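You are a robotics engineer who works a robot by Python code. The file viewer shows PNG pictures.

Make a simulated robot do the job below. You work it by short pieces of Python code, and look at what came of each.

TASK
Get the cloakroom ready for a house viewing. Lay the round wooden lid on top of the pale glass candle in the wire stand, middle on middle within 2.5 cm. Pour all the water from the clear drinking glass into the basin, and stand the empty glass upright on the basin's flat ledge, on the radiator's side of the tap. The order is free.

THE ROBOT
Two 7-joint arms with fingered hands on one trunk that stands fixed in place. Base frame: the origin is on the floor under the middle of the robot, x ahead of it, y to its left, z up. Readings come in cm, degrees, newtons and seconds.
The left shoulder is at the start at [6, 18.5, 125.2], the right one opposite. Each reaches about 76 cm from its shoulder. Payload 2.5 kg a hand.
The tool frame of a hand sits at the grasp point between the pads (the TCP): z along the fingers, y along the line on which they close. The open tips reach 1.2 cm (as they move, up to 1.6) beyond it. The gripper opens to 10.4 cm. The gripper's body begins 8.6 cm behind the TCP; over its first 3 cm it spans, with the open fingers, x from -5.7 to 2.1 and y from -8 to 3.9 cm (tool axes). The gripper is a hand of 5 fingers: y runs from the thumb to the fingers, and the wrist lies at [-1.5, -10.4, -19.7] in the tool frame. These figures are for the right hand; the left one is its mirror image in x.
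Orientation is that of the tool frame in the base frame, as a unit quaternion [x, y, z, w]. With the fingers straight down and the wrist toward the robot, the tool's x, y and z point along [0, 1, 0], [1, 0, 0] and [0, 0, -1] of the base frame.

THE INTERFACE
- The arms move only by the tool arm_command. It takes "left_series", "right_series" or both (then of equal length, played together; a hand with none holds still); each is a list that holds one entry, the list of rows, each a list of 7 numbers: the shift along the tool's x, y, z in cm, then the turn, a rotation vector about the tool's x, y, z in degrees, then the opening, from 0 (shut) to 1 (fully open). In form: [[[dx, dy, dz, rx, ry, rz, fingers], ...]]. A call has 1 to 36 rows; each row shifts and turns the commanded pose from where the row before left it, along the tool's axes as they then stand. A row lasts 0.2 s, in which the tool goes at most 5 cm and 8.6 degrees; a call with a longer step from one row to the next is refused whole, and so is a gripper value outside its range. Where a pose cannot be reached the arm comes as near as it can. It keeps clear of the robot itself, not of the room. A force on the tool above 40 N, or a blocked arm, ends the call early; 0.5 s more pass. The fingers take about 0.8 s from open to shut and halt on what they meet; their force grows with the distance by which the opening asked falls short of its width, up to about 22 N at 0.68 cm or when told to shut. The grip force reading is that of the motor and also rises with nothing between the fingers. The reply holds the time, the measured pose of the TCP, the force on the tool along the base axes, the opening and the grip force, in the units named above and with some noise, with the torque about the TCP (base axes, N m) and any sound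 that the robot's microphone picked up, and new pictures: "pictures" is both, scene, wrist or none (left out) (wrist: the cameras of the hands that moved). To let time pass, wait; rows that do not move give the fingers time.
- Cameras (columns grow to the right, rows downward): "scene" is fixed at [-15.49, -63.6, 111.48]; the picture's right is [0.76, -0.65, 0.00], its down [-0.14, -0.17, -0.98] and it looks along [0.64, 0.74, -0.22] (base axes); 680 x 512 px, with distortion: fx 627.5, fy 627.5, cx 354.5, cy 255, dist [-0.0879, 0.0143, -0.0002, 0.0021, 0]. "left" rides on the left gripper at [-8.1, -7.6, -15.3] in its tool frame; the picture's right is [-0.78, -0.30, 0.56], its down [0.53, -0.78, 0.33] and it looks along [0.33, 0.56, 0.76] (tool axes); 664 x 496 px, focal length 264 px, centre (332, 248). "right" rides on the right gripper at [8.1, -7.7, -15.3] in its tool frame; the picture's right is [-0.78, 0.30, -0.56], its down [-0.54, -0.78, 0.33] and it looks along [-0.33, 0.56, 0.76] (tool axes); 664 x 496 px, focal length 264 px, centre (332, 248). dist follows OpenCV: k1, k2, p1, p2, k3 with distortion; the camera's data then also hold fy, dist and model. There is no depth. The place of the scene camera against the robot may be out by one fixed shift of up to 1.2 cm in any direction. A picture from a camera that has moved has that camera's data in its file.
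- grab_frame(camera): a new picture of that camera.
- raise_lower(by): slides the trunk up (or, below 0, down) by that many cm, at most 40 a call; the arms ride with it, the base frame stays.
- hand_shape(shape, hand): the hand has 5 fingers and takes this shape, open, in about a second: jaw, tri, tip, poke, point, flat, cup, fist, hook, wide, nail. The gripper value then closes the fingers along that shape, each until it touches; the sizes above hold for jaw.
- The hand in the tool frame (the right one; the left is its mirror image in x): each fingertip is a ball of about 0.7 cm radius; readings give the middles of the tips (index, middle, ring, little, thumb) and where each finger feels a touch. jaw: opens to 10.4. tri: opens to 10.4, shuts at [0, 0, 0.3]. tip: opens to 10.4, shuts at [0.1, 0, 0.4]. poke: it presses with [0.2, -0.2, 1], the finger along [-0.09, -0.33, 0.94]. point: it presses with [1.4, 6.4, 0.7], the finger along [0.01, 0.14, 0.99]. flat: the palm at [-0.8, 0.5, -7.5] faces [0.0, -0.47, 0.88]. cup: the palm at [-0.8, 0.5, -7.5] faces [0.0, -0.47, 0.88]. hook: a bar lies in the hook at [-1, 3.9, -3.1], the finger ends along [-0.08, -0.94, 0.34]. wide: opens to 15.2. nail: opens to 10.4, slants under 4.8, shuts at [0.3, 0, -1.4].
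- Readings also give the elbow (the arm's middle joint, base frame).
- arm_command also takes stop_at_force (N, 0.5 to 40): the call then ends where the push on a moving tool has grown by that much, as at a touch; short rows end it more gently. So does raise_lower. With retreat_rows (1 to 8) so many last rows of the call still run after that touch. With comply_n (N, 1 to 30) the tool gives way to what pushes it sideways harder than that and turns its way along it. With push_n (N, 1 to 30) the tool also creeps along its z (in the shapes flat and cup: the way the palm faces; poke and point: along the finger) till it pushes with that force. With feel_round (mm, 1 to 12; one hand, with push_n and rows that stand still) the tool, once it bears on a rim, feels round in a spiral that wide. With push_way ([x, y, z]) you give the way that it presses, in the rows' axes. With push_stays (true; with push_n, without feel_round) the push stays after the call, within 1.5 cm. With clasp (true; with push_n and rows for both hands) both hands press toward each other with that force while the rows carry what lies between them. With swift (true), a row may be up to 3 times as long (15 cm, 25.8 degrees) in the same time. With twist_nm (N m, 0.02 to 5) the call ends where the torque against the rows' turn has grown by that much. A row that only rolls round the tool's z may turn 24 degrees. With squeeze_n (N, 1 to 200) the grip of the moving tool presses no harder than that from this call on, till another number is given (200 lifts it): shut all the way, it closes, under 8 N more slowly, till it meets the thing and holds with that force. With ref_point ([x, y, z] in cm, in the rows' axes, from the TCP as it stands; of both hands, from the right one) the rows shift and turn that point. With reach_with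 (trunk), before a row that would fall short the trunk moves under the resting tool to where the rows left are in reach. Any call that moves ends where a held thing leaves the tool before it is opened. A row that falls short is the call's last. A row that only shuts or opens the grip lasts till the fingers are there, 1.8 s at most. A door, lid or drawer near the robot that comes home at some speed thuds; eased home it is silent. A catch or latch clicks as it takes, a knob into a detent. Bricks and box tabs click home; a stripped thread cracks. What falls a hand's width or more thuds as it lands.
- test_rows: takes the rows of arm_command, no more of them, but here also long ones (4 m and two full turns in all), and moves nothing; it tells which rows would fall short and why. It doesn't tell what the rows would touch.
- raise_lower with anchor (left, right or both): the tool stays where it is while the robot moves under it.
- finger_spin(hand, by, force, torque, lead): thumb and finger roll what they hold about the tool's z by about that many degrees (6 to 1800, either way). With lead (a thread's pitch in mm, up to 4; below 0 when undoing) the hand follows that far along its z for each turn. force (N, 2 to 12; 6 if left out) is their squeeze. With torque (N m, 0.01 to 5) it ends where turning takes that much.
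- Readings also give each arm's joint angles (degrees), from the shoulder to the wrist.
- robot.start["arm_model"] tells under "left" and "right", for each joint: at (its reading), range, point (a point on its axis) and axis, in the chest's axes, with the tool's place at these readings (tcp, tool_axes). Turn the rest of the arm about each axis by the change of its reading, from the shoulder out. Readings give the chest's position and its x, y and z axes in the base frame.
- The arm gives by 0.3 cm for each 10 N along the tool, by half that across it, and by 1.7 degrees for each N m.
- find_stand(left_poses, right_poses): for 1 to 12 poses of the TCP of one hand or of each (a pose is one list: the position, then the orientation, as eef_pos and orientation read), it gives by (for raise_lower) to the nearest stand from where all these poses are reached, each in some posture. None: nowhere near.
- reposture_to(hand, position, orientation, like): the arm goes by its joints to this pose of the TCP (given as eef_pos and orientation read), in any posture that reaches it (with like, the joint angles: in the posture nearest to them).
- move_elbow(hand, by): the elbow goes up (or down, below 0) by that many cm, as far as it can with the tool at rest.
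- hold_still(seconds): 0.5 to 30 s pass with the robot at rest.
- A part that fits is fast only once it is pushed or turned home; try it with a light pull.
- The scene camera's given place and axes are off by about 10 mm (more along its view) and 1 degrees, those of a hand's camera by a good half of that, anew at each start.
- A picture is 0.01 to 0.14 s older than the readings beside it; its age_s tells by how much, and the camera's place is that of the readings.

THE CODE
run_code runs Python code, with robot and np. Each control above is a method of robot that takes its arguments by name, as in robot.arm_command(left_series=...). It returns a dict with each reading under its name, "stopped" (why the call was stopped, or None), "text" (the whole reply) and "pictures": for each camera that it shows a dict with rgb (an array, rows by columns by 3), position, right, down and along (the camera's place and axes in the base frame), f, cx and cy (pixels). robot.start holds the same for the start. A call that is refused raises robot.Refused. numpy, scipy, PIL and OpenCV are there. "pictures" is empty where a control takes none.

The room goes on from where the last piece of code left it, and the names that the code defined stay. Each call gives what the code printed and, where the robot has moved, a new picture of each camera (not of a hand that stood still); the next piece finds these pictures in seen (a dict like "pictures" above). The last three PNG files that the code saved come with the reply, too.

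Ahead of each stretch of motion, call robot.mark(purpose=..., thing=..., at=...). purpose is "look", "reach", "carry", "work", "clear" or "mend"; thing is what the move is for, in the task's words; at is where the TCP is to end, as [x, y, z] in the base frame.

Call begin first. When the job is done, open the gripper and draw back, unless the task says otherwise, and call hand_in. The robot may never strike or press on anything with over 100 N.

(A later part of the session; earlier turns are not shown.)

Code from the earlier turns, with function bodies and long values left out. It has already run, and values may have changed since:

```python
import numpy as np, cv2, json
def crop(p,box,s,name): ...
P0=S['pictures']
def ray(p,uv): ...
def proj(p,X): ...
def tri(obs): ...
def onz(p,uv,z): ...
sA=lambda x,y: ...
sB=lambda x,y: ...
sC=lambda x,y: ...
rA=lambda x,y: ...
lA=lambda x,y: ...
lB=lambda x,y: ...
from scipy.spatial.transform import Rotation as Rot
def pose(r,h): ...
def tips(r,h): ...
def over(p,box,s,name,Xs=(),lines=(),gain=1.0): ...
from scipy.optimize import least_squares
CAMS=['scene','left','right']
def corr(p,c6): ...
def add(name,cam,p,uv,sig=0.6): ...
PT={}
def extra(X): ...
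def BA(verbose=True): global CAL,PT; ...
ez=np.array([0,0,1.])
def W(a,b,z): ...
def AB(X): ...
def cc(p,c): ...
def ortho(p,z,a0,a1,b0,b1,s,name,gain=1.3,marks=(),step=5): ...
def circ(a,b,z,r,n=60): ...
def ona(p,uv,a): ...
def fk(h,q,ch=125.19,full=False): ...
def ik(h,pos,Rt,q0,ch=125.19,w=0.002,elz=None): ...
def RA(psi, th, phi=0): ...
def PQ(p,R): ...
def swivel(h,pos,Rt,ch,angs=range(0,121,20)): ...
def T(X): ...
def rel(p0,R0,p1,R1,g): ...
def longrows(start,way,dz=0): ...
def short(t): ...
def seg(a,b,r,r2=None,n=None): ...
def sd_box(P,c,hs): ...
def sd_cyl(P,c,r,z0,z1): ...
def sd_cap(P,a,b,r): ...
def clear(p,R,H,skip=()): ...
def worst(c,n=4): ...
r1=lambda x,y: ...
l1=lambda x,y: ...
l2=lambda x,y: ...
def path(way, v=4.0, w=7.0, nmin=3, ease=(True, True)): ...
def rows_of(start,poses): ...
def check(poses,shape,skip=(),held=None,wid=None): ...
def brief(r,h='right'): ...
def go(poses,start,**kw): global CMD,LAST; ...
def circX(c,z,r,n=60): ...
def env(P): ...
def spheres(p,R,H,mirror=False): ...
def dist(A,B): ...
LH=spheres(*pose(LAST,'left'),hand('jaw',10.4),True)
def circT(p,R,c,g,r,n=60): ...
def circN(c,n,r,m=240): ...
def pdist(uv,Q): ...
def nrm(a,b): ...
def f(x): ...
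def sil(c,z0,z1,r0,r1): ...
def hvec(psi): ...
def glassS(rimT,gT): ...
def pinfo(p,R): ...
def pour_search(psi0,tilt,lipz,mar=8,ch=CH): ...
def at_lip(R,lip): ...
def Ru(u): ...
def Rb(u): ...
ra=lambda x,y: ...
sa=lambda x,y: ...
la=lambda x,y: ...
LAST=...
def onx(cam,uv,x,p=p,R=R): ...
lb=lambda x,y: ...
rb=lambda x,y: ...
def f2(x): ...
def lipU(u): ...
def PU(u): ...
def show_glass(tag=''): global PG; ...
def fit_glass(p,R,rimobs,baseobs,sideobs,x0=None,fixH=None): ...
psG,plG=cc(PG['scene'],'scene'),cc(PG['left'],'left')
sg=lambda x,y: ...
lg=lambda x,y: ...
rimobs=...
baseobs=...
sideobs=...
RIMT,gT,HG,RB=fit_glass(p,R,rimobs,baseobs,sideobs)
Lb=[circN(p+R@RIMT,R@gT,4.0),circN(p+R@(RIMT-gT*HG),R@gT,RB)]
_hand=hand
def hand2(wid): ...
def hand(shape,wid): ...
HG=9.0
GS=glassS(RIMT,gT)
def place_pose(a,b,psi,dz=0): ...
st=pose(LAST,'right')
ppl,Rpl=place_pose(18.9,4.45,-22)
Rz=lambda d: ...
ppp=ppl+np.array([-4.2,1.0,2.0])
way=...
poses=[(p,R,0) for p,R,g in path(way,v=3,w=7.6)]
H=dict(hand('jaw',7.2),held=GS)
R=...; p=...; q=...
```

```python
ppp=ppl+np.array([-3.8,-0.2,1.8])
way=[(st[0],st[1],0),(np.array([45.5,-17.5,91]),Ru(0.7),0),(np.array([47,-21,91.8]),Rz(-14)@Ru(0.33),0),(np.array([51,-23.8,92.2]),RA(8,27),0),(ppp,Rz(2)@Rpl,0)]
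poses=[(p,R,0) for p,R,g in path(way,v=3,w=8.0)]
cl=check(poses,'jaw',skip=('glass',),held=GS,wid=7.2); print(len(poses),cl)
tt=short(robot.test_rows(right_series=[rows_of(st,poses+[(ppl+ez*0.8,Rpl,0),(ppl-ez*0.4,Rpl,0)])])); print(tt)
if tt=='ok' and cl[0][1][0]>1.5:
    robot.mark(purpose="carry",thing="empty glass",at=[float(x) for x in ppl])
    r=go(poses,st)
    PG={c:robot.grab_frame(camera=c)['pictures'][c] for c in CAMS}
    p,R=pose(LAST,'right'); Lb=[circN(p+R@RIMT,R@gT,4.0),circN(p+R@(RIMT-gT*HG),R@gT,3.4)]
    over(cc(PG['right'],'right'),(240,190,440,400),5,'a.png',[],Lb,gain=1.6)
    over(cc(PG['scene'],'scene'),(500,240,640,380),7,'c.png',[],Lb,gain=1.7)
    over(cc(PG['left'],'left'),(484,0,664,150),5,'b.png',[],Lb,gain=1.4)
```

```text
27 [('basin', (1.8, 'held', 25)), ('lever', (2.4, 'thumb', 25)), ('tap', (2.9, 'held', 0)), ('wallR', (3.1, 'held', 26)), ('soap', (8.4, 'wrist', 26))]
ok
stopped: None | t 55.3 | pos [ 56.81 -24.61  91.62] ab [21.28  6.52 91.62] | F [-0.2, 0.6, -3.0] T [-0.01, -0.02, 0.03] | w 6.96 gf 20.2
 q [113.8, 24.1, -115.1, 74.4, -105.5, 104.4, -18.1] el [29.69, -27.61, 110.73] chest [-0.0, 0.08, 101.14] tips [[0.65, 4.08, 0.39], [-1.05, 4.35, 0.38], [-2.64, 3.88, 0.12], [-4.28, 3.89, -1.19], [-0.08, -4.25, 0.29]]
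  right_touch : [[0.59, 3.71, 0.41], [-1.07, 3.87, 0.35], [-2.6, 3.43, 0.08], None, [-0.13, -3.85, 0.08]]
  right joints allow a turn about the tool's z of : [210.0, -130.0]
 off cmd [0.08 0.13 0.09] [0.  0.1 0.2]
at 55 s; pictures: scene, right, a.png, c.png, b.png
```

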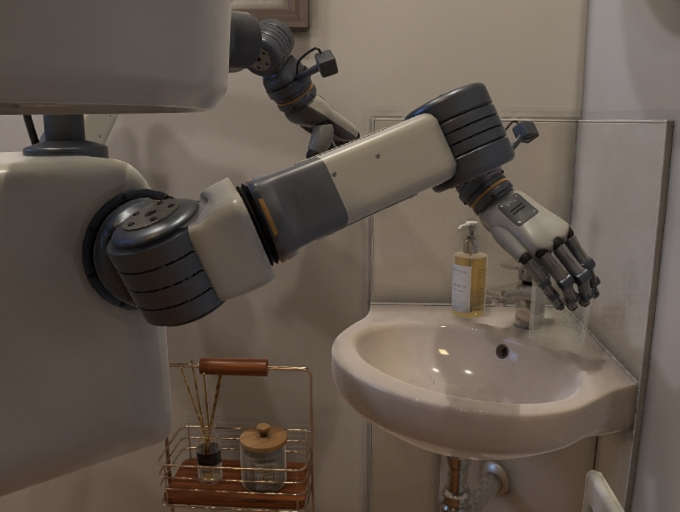

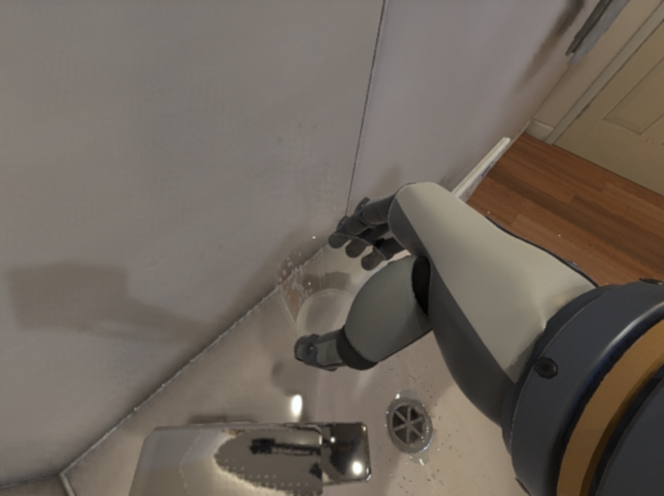

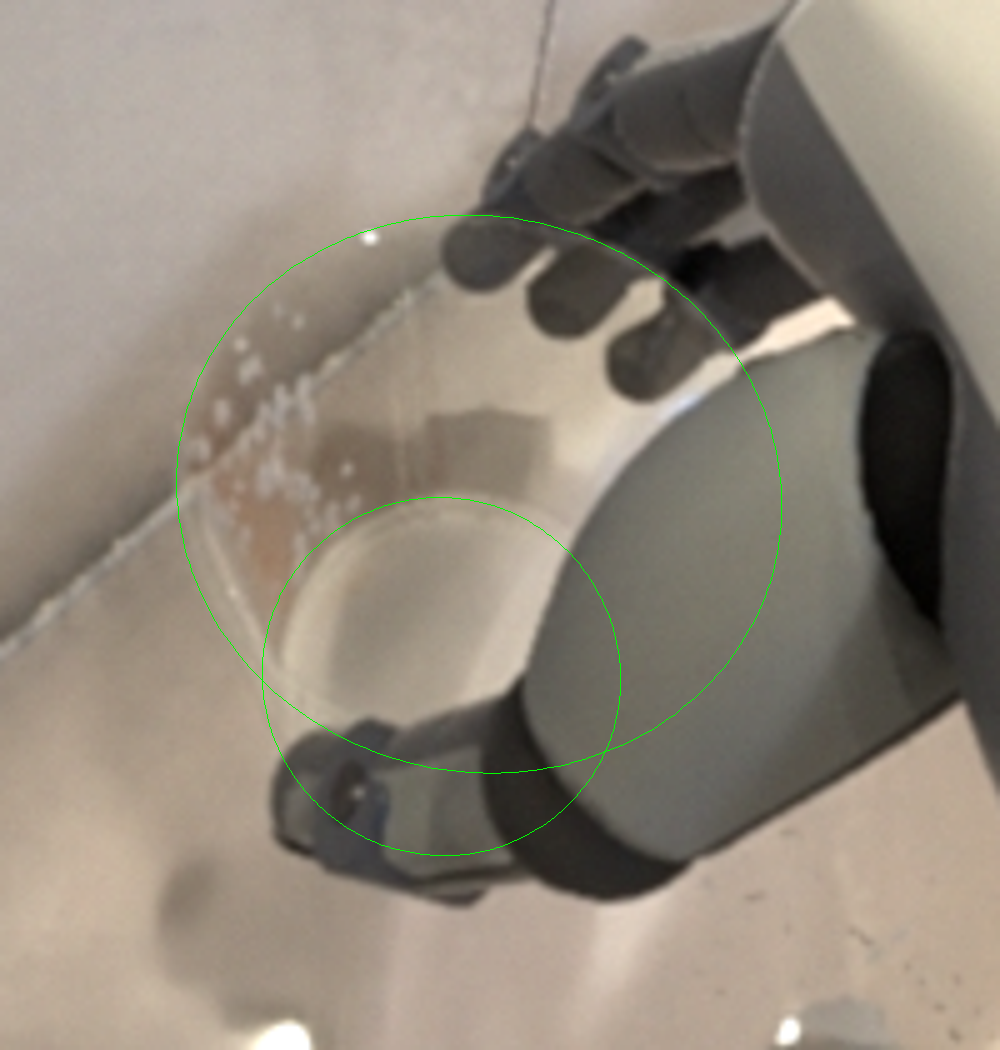

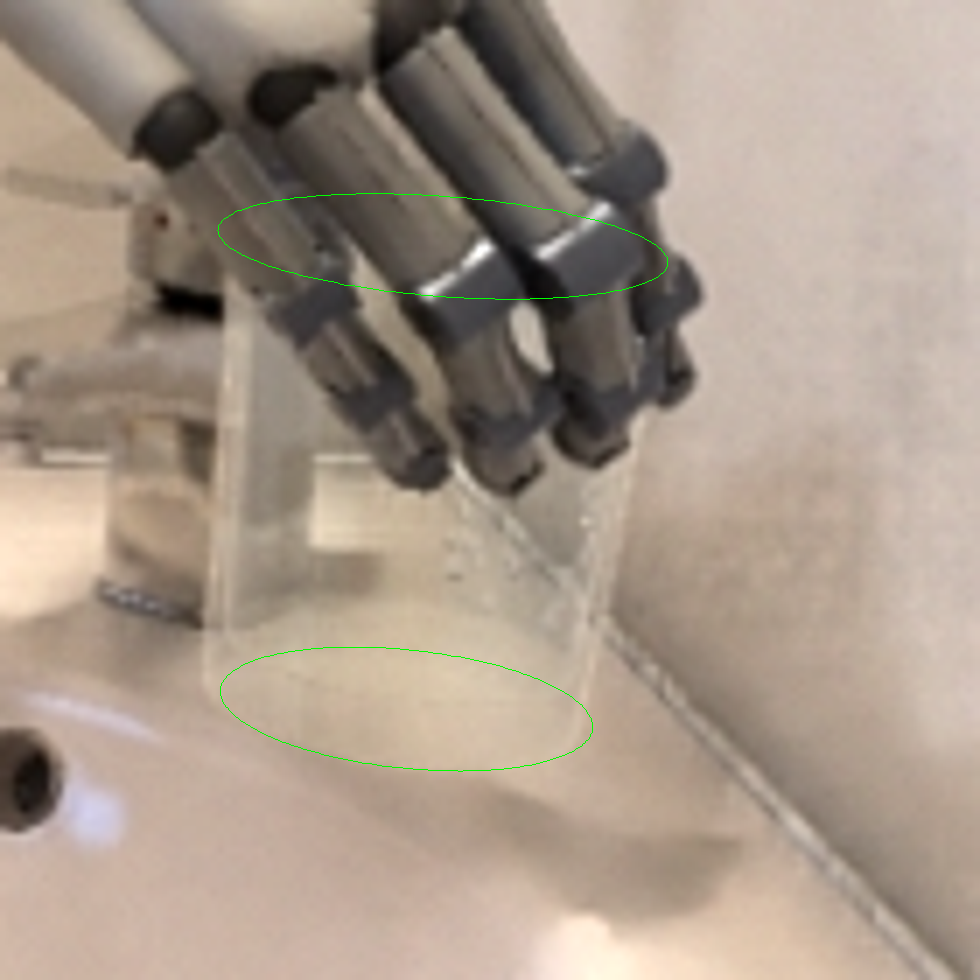

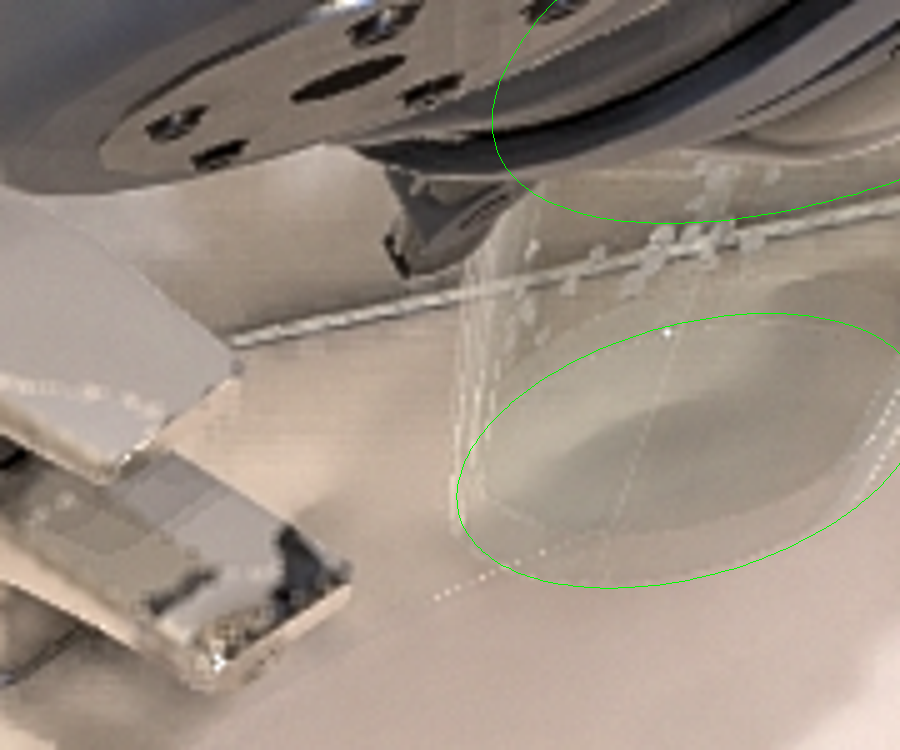

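```python
p,R=pose(LAST,'right'); psG,plG,prG=cc(PG['scene'],'scene'),cc(PG['left'],'left'),cc(PG['right'],'right')
sg=lambda x,y:(500+x/7,240+y/7); lg=lambda x,y:(484+x/5,y/5)
rimobs=[(prG,rb(*x)) for x in[(370,234),(178,480),(250,305)]]
baseobs=[(psG,sg(*x)) for x in[(204,685),(586,735),(400,770)]]+[(plG,lg(*x)) for x in[(453,520),(520,572),(620,590),(780,550)]]
sideobs=[(psG,sg(*x)) for x in[(222,290),(212,500),(204,660),(640,440),(615,580),(591,700)]]+[(plG,lg(*x)) for x in[(462,270),(452,480)]]
RIMT,gT,HG,RB=fit_glass(p,R,rimobs,baseobs,sideobs,x0=[0.2,0.05,-1.39,32,-1,9,3.4])
print('tilt',np.degrees(np.arccos((R@gT)[2])),'base',AB(p+R@(RIMT-gT*HG)))
GS=glassS(RIMT,gT)
# wall and lever check in the near picture
Lw=[W(np.array([0,31.8]),np.array([0,0.]),np.array([82.,82])),W(np.array([31.8,31.8]),np.array([0,0.]),np.array([82.,112])),np.array([[57.7,-16.65,92.2],[65.8,-16.65,93.2]]),np.array([[54.5,-16.45,88.9],[58,-16.45,88.9]])]
over(prG,(40,150,440,496),3,'a.png',[PT['drain'],PT['corner']],Lw,gain=1.6)
ppl,Rpl=place_pose(18.9,4.45,-22); print(ppl,worst(clear(ppl,Rpl,dict(hand('jaw',7.2),held=GS))),worst(clear(ppl,Rpl,hand('jaw',8.8))))
```

```text
[ 0.15  0.1  -1.31 31.89 -0.12  8.79  3.48] [ 0.2  0.3  0.1  0.7  0.3  1.1  0.2  1.   0.   0.7 -0.3  0.2  0.6 -0.
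  0.1 -0.2  1.4 -0.2  0.3 -0.1 -0.2 -0.3 -0.8 -0. ]
tilt 1.566949042588986 base [21.5346492   7.18002047 84.0346231 ]
[ 60.52429438 -24.50543174  89.59629578] [('basin', (-0.0, 'held')), ('wallR', (0.6, 'held')), ('lever', (1.6, 'thumb')), ('tap', (1.9, 'thumb'))] [('wallR', (0.7, 'index')), ('lever', (1.6, 'thumb')), ('tap', (1.7, 'thumb')), ('soap', (4.8, 'wrist'))]
at 55 s; pictures: a.png
```

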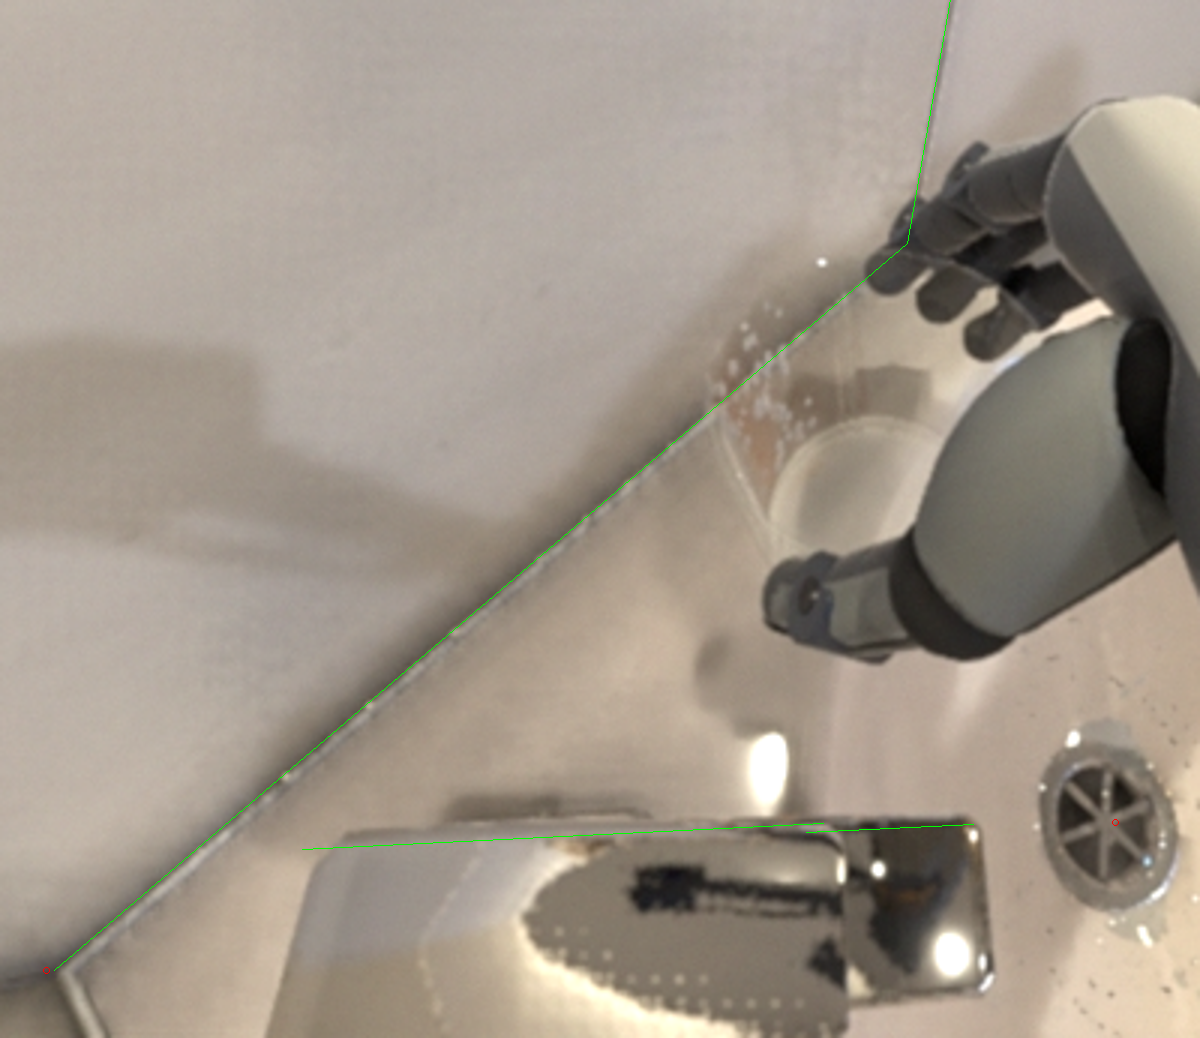

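```python
st=pose(LAST,'right')
way=[(st[0],st[1],0),(ppl+np.array([-0.9,-0.05,1.5]),Rpl,0),(ppl+ez*0.6,Rpl,0),(ppl-ez*0.1,Rpl,0),(ppl-ez*0.55,Rpl,0)]
poses=[(p,R,0) for p,R,g in path(way,v=0.6,w=2)]
print(len(poses),check(poses,'jaw',skip=('glass','basin'),held=GS,wid=7.2))
tt=short(robot.test_rows(right_series=[rows_of(st,poses)])); print(tt)
if tt=='ok':
    robot.mark(purpose="carry",thing="empty glass",at=[float(x) for x in ppl])
    r=go(poses,st,stop_at_force=3.5)
    PG={c:robot.grab_frame(camera=c)['pictures'][c] for c in CAMS}
    p,R=pose(LAST,'right'); Lb=[circ(18.9,4.45,82,3.48),circ(18.9,4.45,82+HG,4.0)]
    print('base',AB(p+R@(RIMT-gT*HG)))
    over(cc(PG['scene'],'scene'),(500,240,640,380),7,'c.png',[],Lb,gain=1.7)
    over(cc(PG['left'],'left'),(484,0,664,150),5,'b.png',[],Lb,gain=1.4)
```

```text
12 [('wallR', (0.5, 'held', 8)), ('lever', (1.5, 'thumb', 10)), ('tap', (1.9, 'thumb', 7)), ('soap', (4.6, 'wrist', 10)), ('wallL', (8.7, 'wrist', 7))]
ok
stopped: stopped in row 11 (right hand): the force on the tool changed by as much as was asked; the commanded pose now lies on the row's line, as far along as the tool got | t 58.2 | pos [ 60.66 -24.4   89.8 ] ab [18.41  3.95 89.8 ] | F [0.1, 0.6, -1.2] T [-0.03, 0.04, 0.01] | w 6.87 gf 19.9
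 q [107.9, 15.8, -116.5, 57.5, -107.8, 100.6, -22.3] el [31.78, -23.9, 108.53] chest [-0.01, 0.09, 101.14] tips [[0.48, 4.1, 0.37], [-1.05, 4.35, 0.38], [-2.64, 3.88, 0.12], [-4.28, 3.89, -1.19], [-0.03, -4.3, 0.28]]
  right_touch : [[0.53, 3.73, 0.36], [-1.08, 3.77, 0.27], [-2.6, 3.43, 0.11], None, [-0.02, -3.85, 0.2]]
  right joints allow a turn about the tool's z of : [30.0, -140.0]
  stopped in row 11 (right hand) : the force on the tool changed by as much as was asked; the commanded pose now lies on the row's line, as far along as the tool got
 off cmd [0.14 0.11 0.75] [-0.1 -0.5  0.2]
base [18.69688216  4.37394526 82.19913958]
at 58 s; pictures: scene, right, c.png, b.png
```

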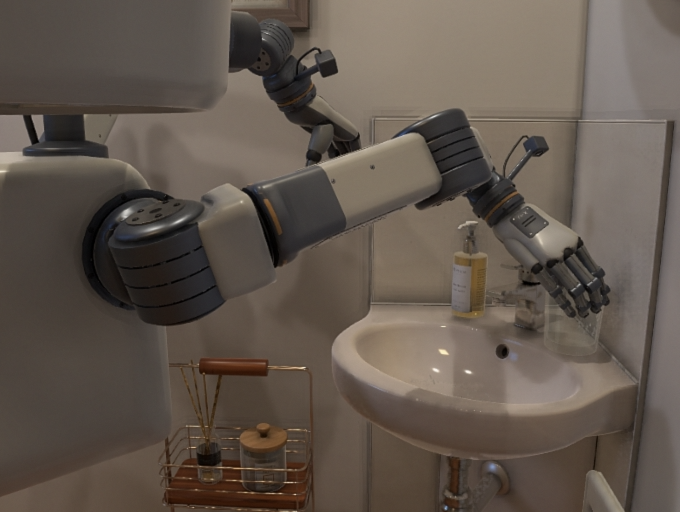

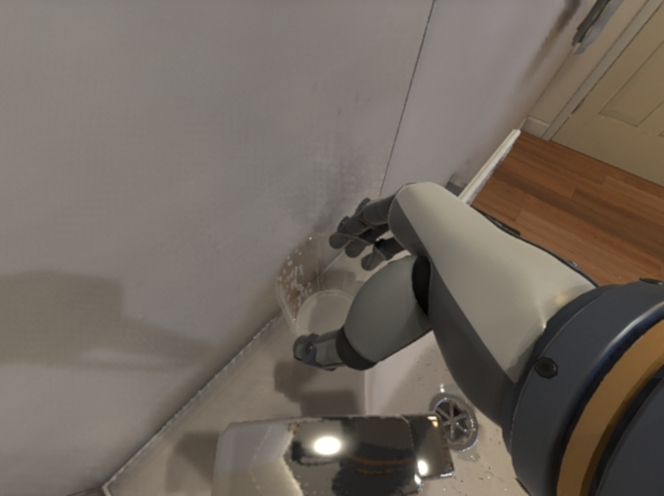

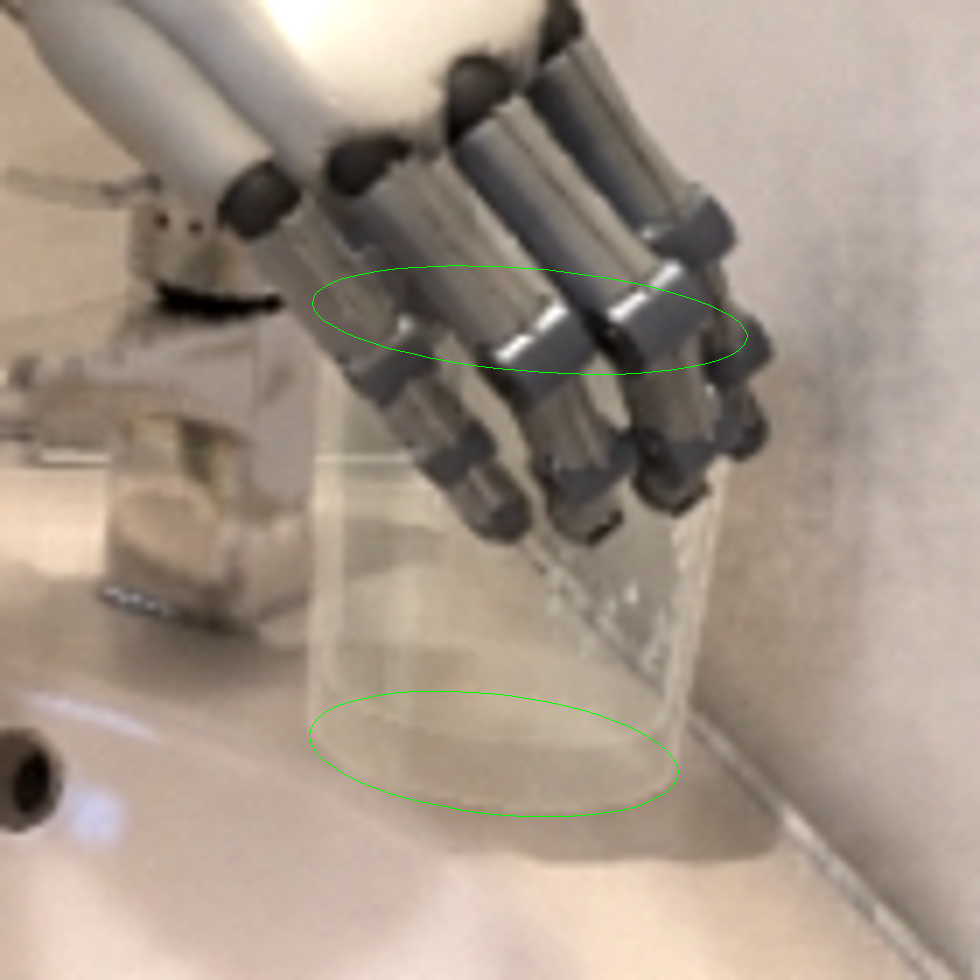

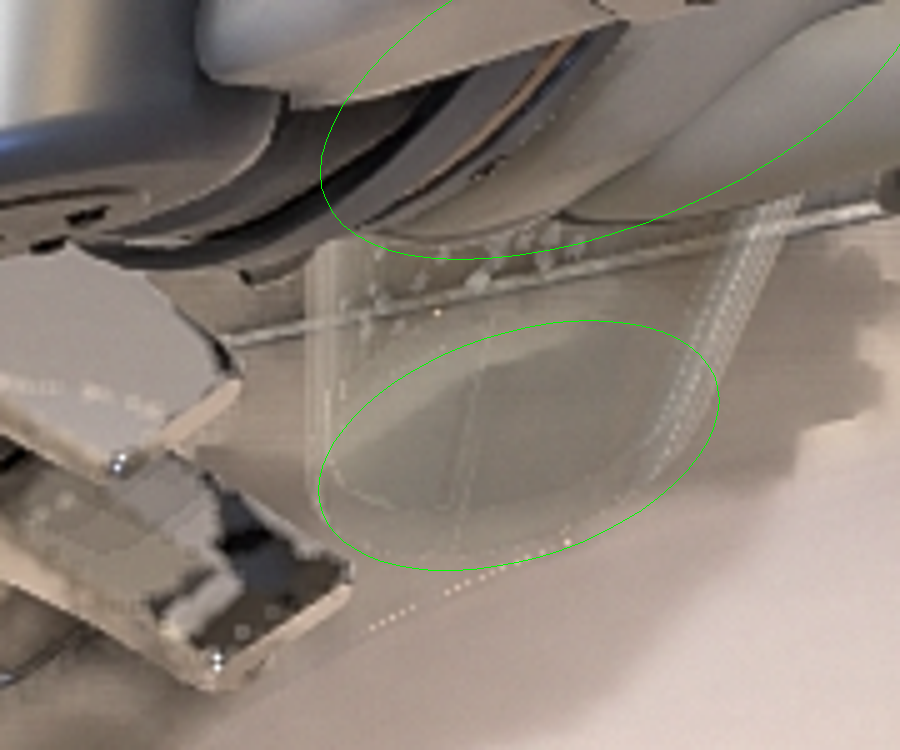

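```python
r=robot.hold_still(seconds=0.6); LAST=r; brief(r)
```

```text
stopped: None | t 58.8 | pos [ 60.66 -24.41  89.8 ] ab [18.42  3.94 89.8 ] | F [0.8, 0.6, -2.5] T [-0.04, -0.04, -0.03] | w 6.78 gf 20.0
 q [107.9, 15.8, -116.5, 57.4, -107.7, 100.6, -22.3] el [31.78, -23.9, 108.53] chest [-0.01, 0.08, 101.14] tips [[0.48, 4.1, 0.37], [-1.05, 4.35, 0.38], [-2.64, 3.88, 0.12], [-4.28, 3.89, -1.19], [-0.03, -4.3, 0.28]]
  left_mean force : [-0.18, -0.15, 0.08]
  right_mean force : [0.12, 0.15, -1.78]
  right_touch : [[0.48, 3.66, 0.43], [-1.11, 3.93, 0.29], [-2.58, 3.41, 0.09], None, [0.02, -3.88, 0.08]]
 off cmd [0.14 0.1  0.75] [-0.2 -0.3  0.1]
at 59 s; pictures: scene
```

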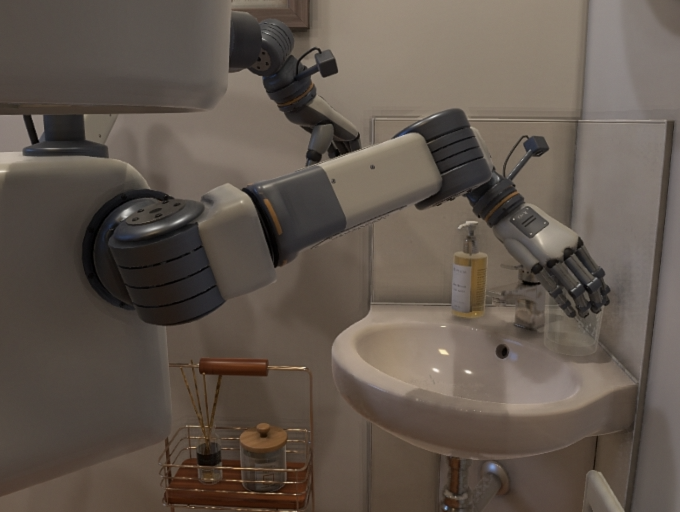

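```python
st=pose(LAST,'right'); pd=st[0]-ez*0.1
print(worst(clear(pd,st[1],hand('jaw',8.95))))
robot.mark(purpose="clear",thing="empty glass",at=[float(x) for x in pd+np.array([-8,0.5,8])])
r=go([(pd,st[1],0.0),(pd,st[1],0.86),(pd,st[1],0.86)],st)
PG={c:robot.grab_frame(camera=c)['pictures'][c] for c in CAMS}
Lb=[circ(18.7,4.37,82.1,3.48),circ(18.7,4.37,82.1+HG,4.0)]
over(cc(PG['right'],'right'),(220,170,440,440),4,'a.png',[],Lb,gain=1.6)
over(cc(PG['scene'],'scene'),(500,240,640,380),7,'c.png',[],Lb,gain=1.7)
```

```text
[('wallR', (0.7, 'index')), ('lever', (1.5, 'thumb')), ('tap', (1.6, 'thumb')), ('soap', (4.7, 'wrist'))]
stopped: None | t 60.2 | pos [ 60.55 -24.52  89.78] ab [18.58  3.94 89.78] | F [-0.6, 0.4, -0.5] T [-0.06, 0.02, -0.01] | w 8.97 gf 0.0
 q [107.7, 15.8, -116.3, 57.1, -107.5, 100.6, -22.7] el [31.78, -23.9, 108.53] chest [-0.02, 0.09, 101.14] tips [[0.58, 5.18, 0.42], [-1.09, 5.22, 0.33], [-2.76, 5.21, 0.13], [-4.33, 5.28, -1.73], [0.07, -5.31, 0.3]]
  left_mean force : [0.48, 0.11, 0.43]
  right_mean force : [0.06, 0.05, -0.37]
  right joints allow a turn about the tool's z of : [30.0, -140.0]
 off cmd [-0.11 -0.11  0.08] [0.3 0.3 0.1]
at 60 s; pictures: scene, right, a.png, c.png
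```

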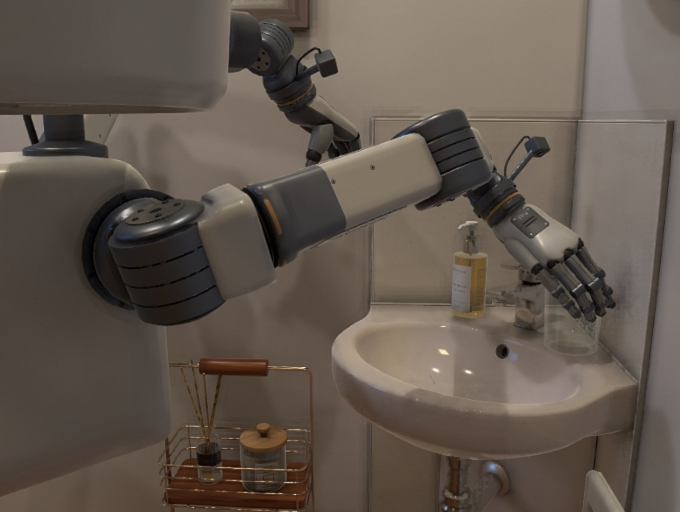

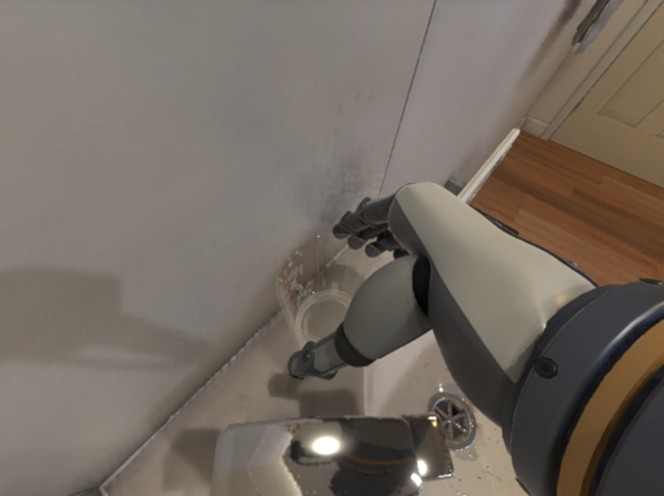

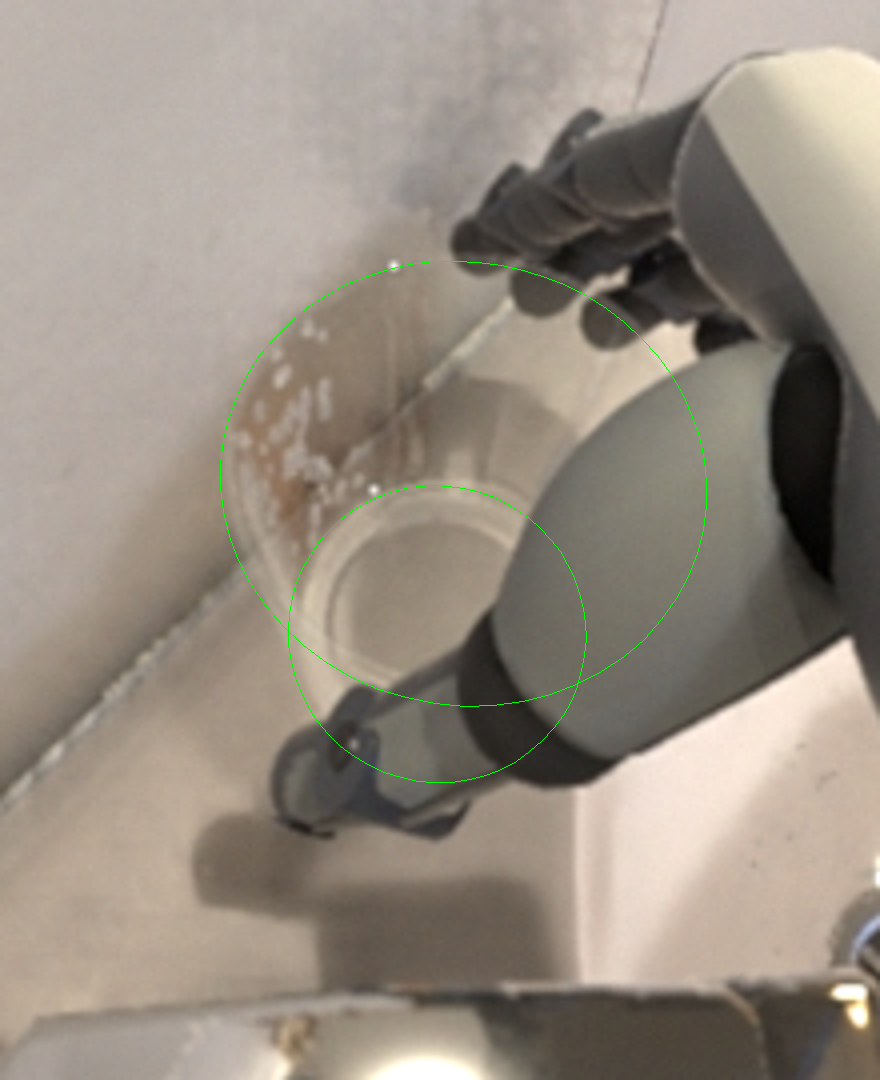

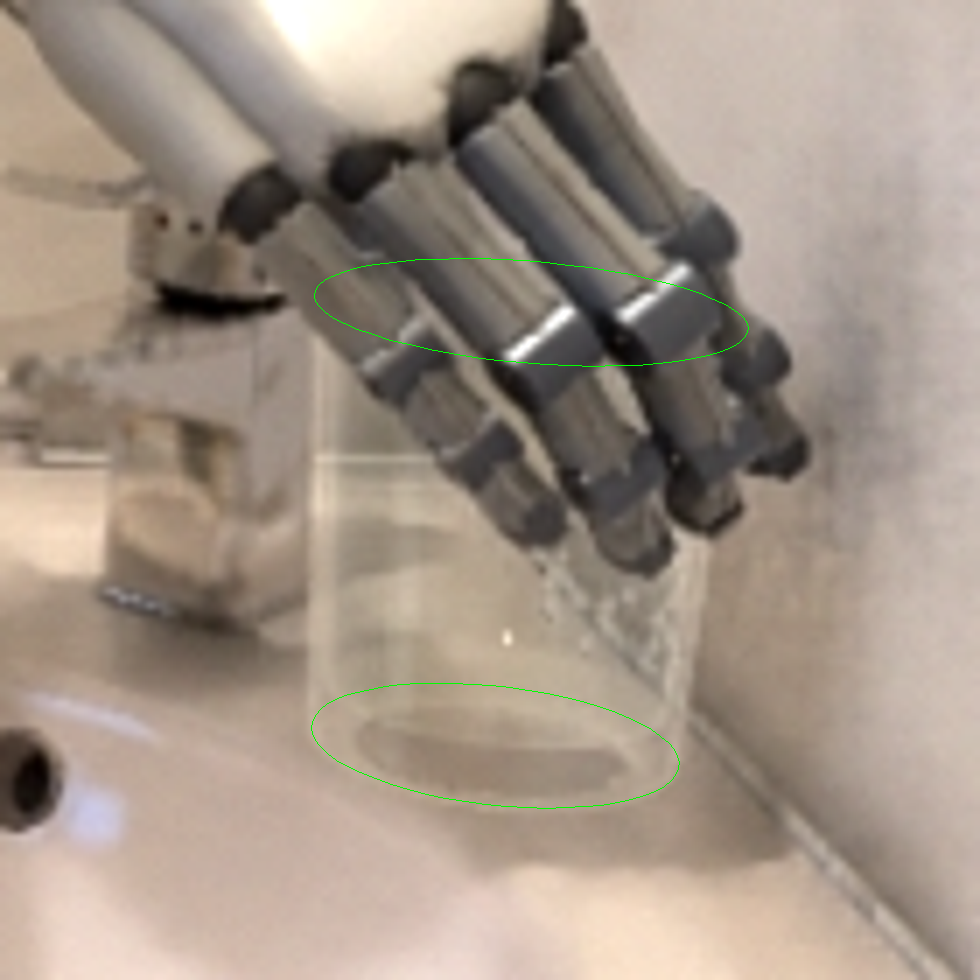

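```python
st=pose(LAST,'right'); p0=st[0]; hb=hvec(-22)
GC=W(18.75,4.4,0)
_env2=env
def env(P):
    E=_env2(P); E['glass']=sd_cyl(P,GC,4.0,82,90.95); return E
pe=p0+np.array([-13,-0.5,9])
way=[(p0,st[1],.86),(p0+ez*1.8-hb*0.25,st[1],.86),(p0+ez*4.5-hb*1.2,st[1],.86),(p0+np.array([-6,0.2,7.6]),Rz(5)@st[1],.86),(pe,Rz(14)@st[1],.86)]
poses=path(way,v=2.0,w=5)
poses=[(p,R,0.86 if i<len(poses)-5 else 1.0) for i,(p,R,g) in enumerate(poses)]
for p,R,g in poses[:7]: print(p.round(1),worst(clear(p,R,hand('jaw',g*10.4)),3))
cl=check(poses,'jaw'); dl=min(dist(spheres(p,R,hand('jaw',g*10.4)),LH) for p,R,g in poses); print(len(poses),cl,dl)
tt=short(robot.test_rows(right_series=[rows_of(st,poses)])); print(tt)
if tt=='ok' and cl[0][1][0]>=0.0 and dl>3:
    robot.mark(purpose="clear",thing="empty glass",at=[float(x) for x in pe])
    r=go(poses,st)
    PF={c:robot.grab_frame(camera=c)['pictures'][c] for c in CAMS}
    Lb=[circ(18.75,4.4,82.05,3.48),circ(18.75,4.4,82.05+HG,4.0)]
    over(cc(PF['scene'],'scene'),(420,210,650,420),4,'a.png',[],Lb,gain=1.7)
    over(cc(PF['left'],'left'),(400,345,530,496),6,'b.png',[],[circ(10.95,49.0,63.25,3.72)],gain=1.5)
    over(cc(PF['right'],'right'),(150,200,450,496),3,'c.png',[],[],gain=1.5)
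```

```text
[ 60.5 -24.5  90.4] [('glass', (0.2, 'thumb')), ('wallR', (0.7, 'index')), ('lever', (1.7, 'thumb'))]
[ 60.3 -24.4  91.8] [('glass', (0.5, 'mid')), ('wallR', (0.9, 'index')), ('tap', (1.7, 'thumb'))]
[ 59.8 -24.2  93.6] [('glass', (1.4, 'mid')), ('wallR', (1.5, 'index')), ('lever', (1.9, 'thumb'))]
[ 58.7 -24.   95.2] [('lever', (2.1, 'thumb')), ('wallR', (2.3, 'index')), ('glass', (3.0, 'ring'))]
[ 57.2 -24.1  96.3] [('lever', (2.7, 'thumb')), ('wallR', (3.2, 'index')), ('glass', (4.5, 'thumb'))]
[ 55.4 -24.2  97.1] [('lever', (3.4, 'thumb')), ('wallR', (4.2, 'index')), ('glass', (5.4, 'thumb'))]
[ 53.6 -24.4  97.7] [('lever', (4.5, 'thumb')), ('wallR', (5.2, 'index')), ('glass', (6.3, 'thumb'))]
12 [('glass', (0.2, 'thumb', 0)), ('wallR', (0.7, 'index', 0)), ('lever', (1.7, 'thumb', 0)), ('tap', (1.7, 'thumb', 0)), ('soap', (5.3, 'wrist', 0))] 4.152067809930557
ok
stopped: None | t 62.9 | pos [ 47.53 -25.04  98.8 ] ab [28.15 12.78 98.8 ] | F [0.1, 0.4, -0.3] T [0.01, 0.02, 0.01] | w 9.81 gf 0.1
 q [135.4, 39.4, -118.0, 107.8, -98.4, 107.6, -17.7] el [22.05, -34.21, 116.49] chest [-0.07, 0.01, 101.27] tips [[0.58, 5.73, 0.26], [-1.15, 5.88, 0.38], [-2.66, 5.98, 0.09], [-4.23, 5.77, -1.93], [-0.02, -5.97, 0.12]]
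  right joints allow a turn about the tool's z of : [220.0, -130.0]
 off cmd [-0.02 -0.02  0.02] [-0.1 -0.4  0.1]
at 63 s; pictures: scene, right, a.png, b.png, c.png
```

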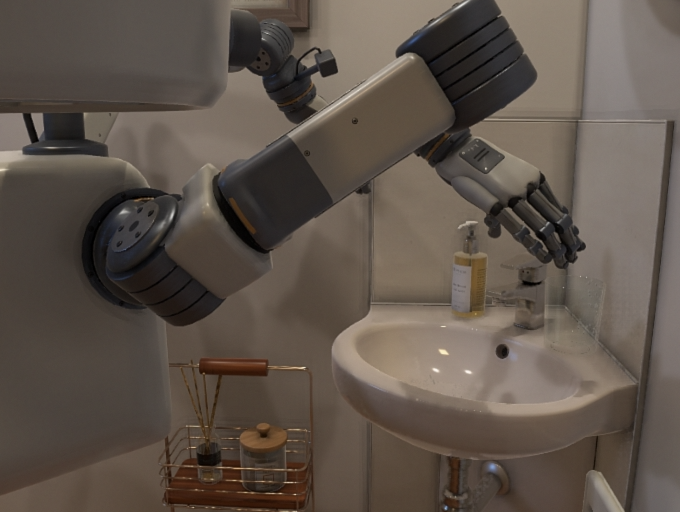

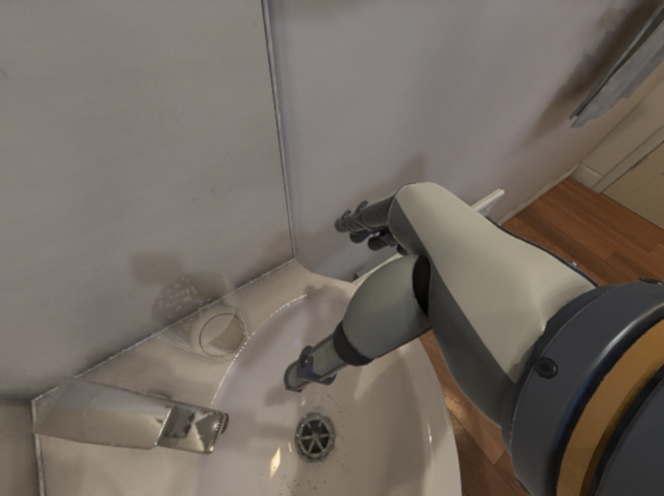

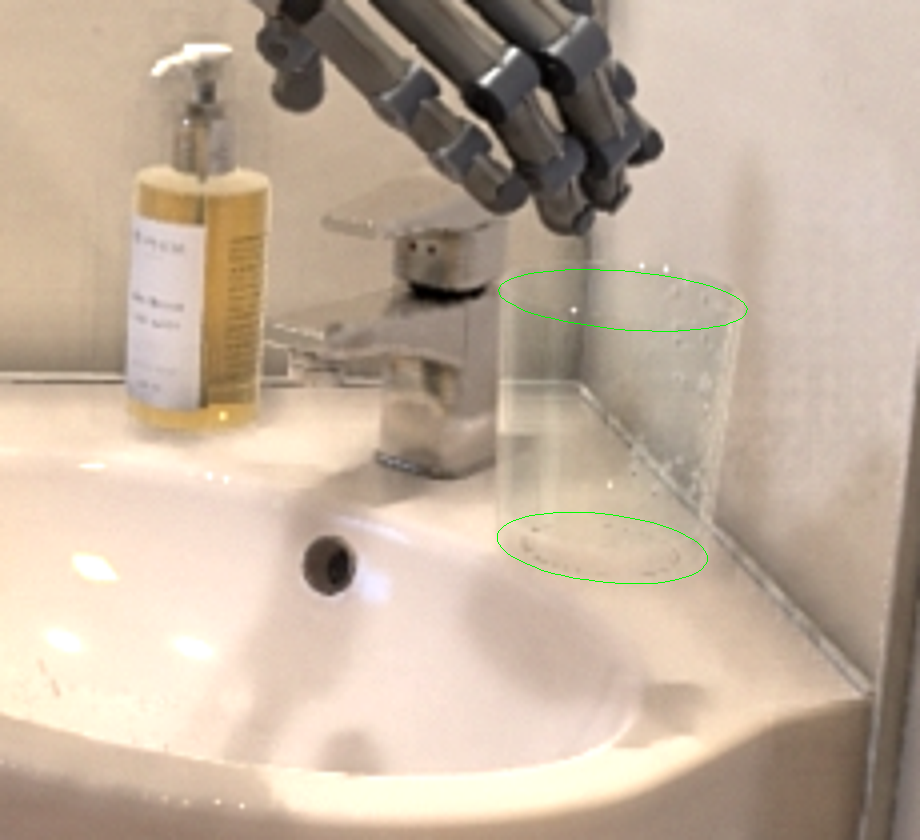

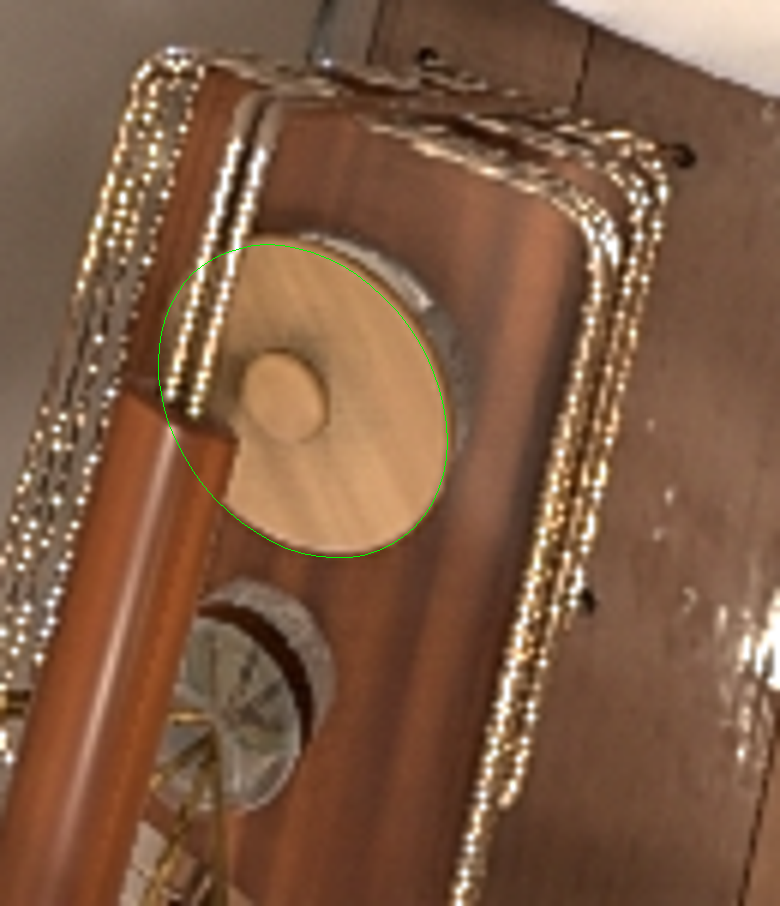

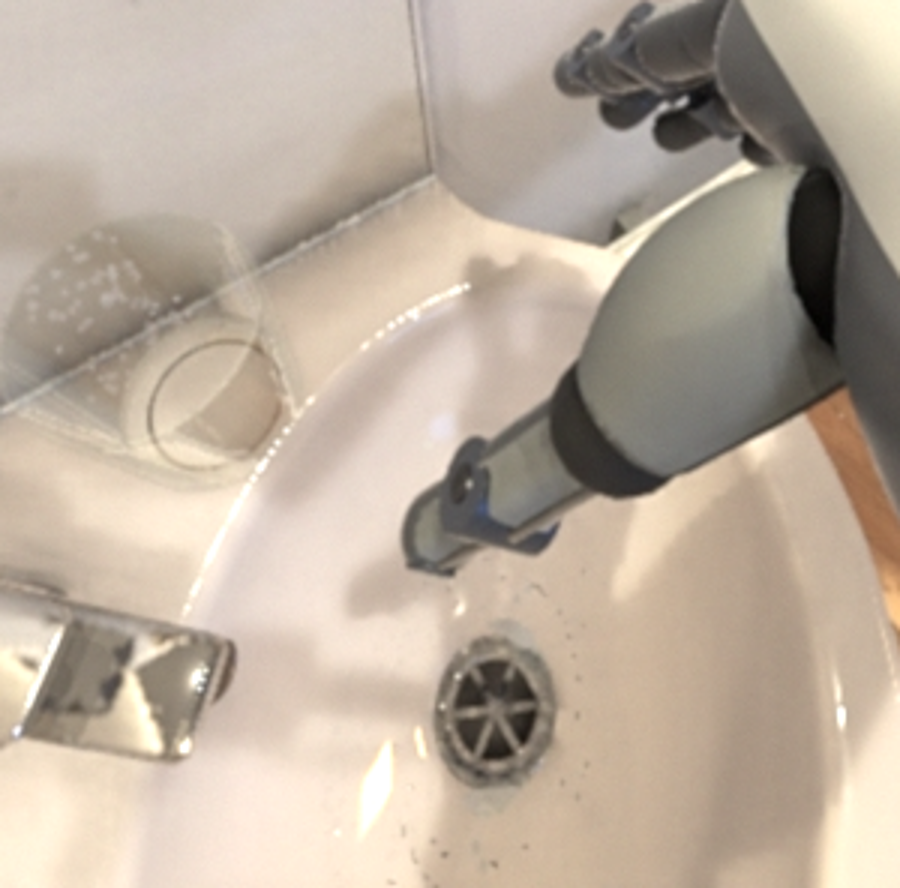

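```python
g0=cv2.cvtColor(P0['scene']['rgb'],cv2.COLOR_RGB2GRAY).astype(np.float32); g1=cv2.cvtColor(PF['scene']['rgb'],cv2.COLOR_RGB2GRAY).astype(np.float32)
for nm,(x0,y0,x1,y1) in dict(soap=(450,240,488,318),tap=(490,262,545,328),diffuser=(192,436,226,486),handle=(200,356,312,378),candle=(240,462,290,495)).items():
    m=cv2.matchTemplate(g1[y0-6:y1+6,x0-6:x1+6],g0[y0:y1,x0:x1],cv2.TM_CCOEFF_NORMED); _,v,_,l=cv2.minMaxLoc(m); print(nm,'shift px',l[0]-6,l[1]-6,round(v,2))
over(cc(PF['right'],'right'),(140,260,260,370),8,'a.png',gain=1.7)
over(cc(PF['left'],'left'),(490,0,664,170),6,'b.png',gain=1.4)
```

```text
soap shift px 0 0 0.98
tap shift px 0 0 0.98
diffuser shift px 0 0 0.93
handle shift px 0 0 0.91
candle shift px 0 0 0.96
at 63 s; pictures: a.png, b.png
```

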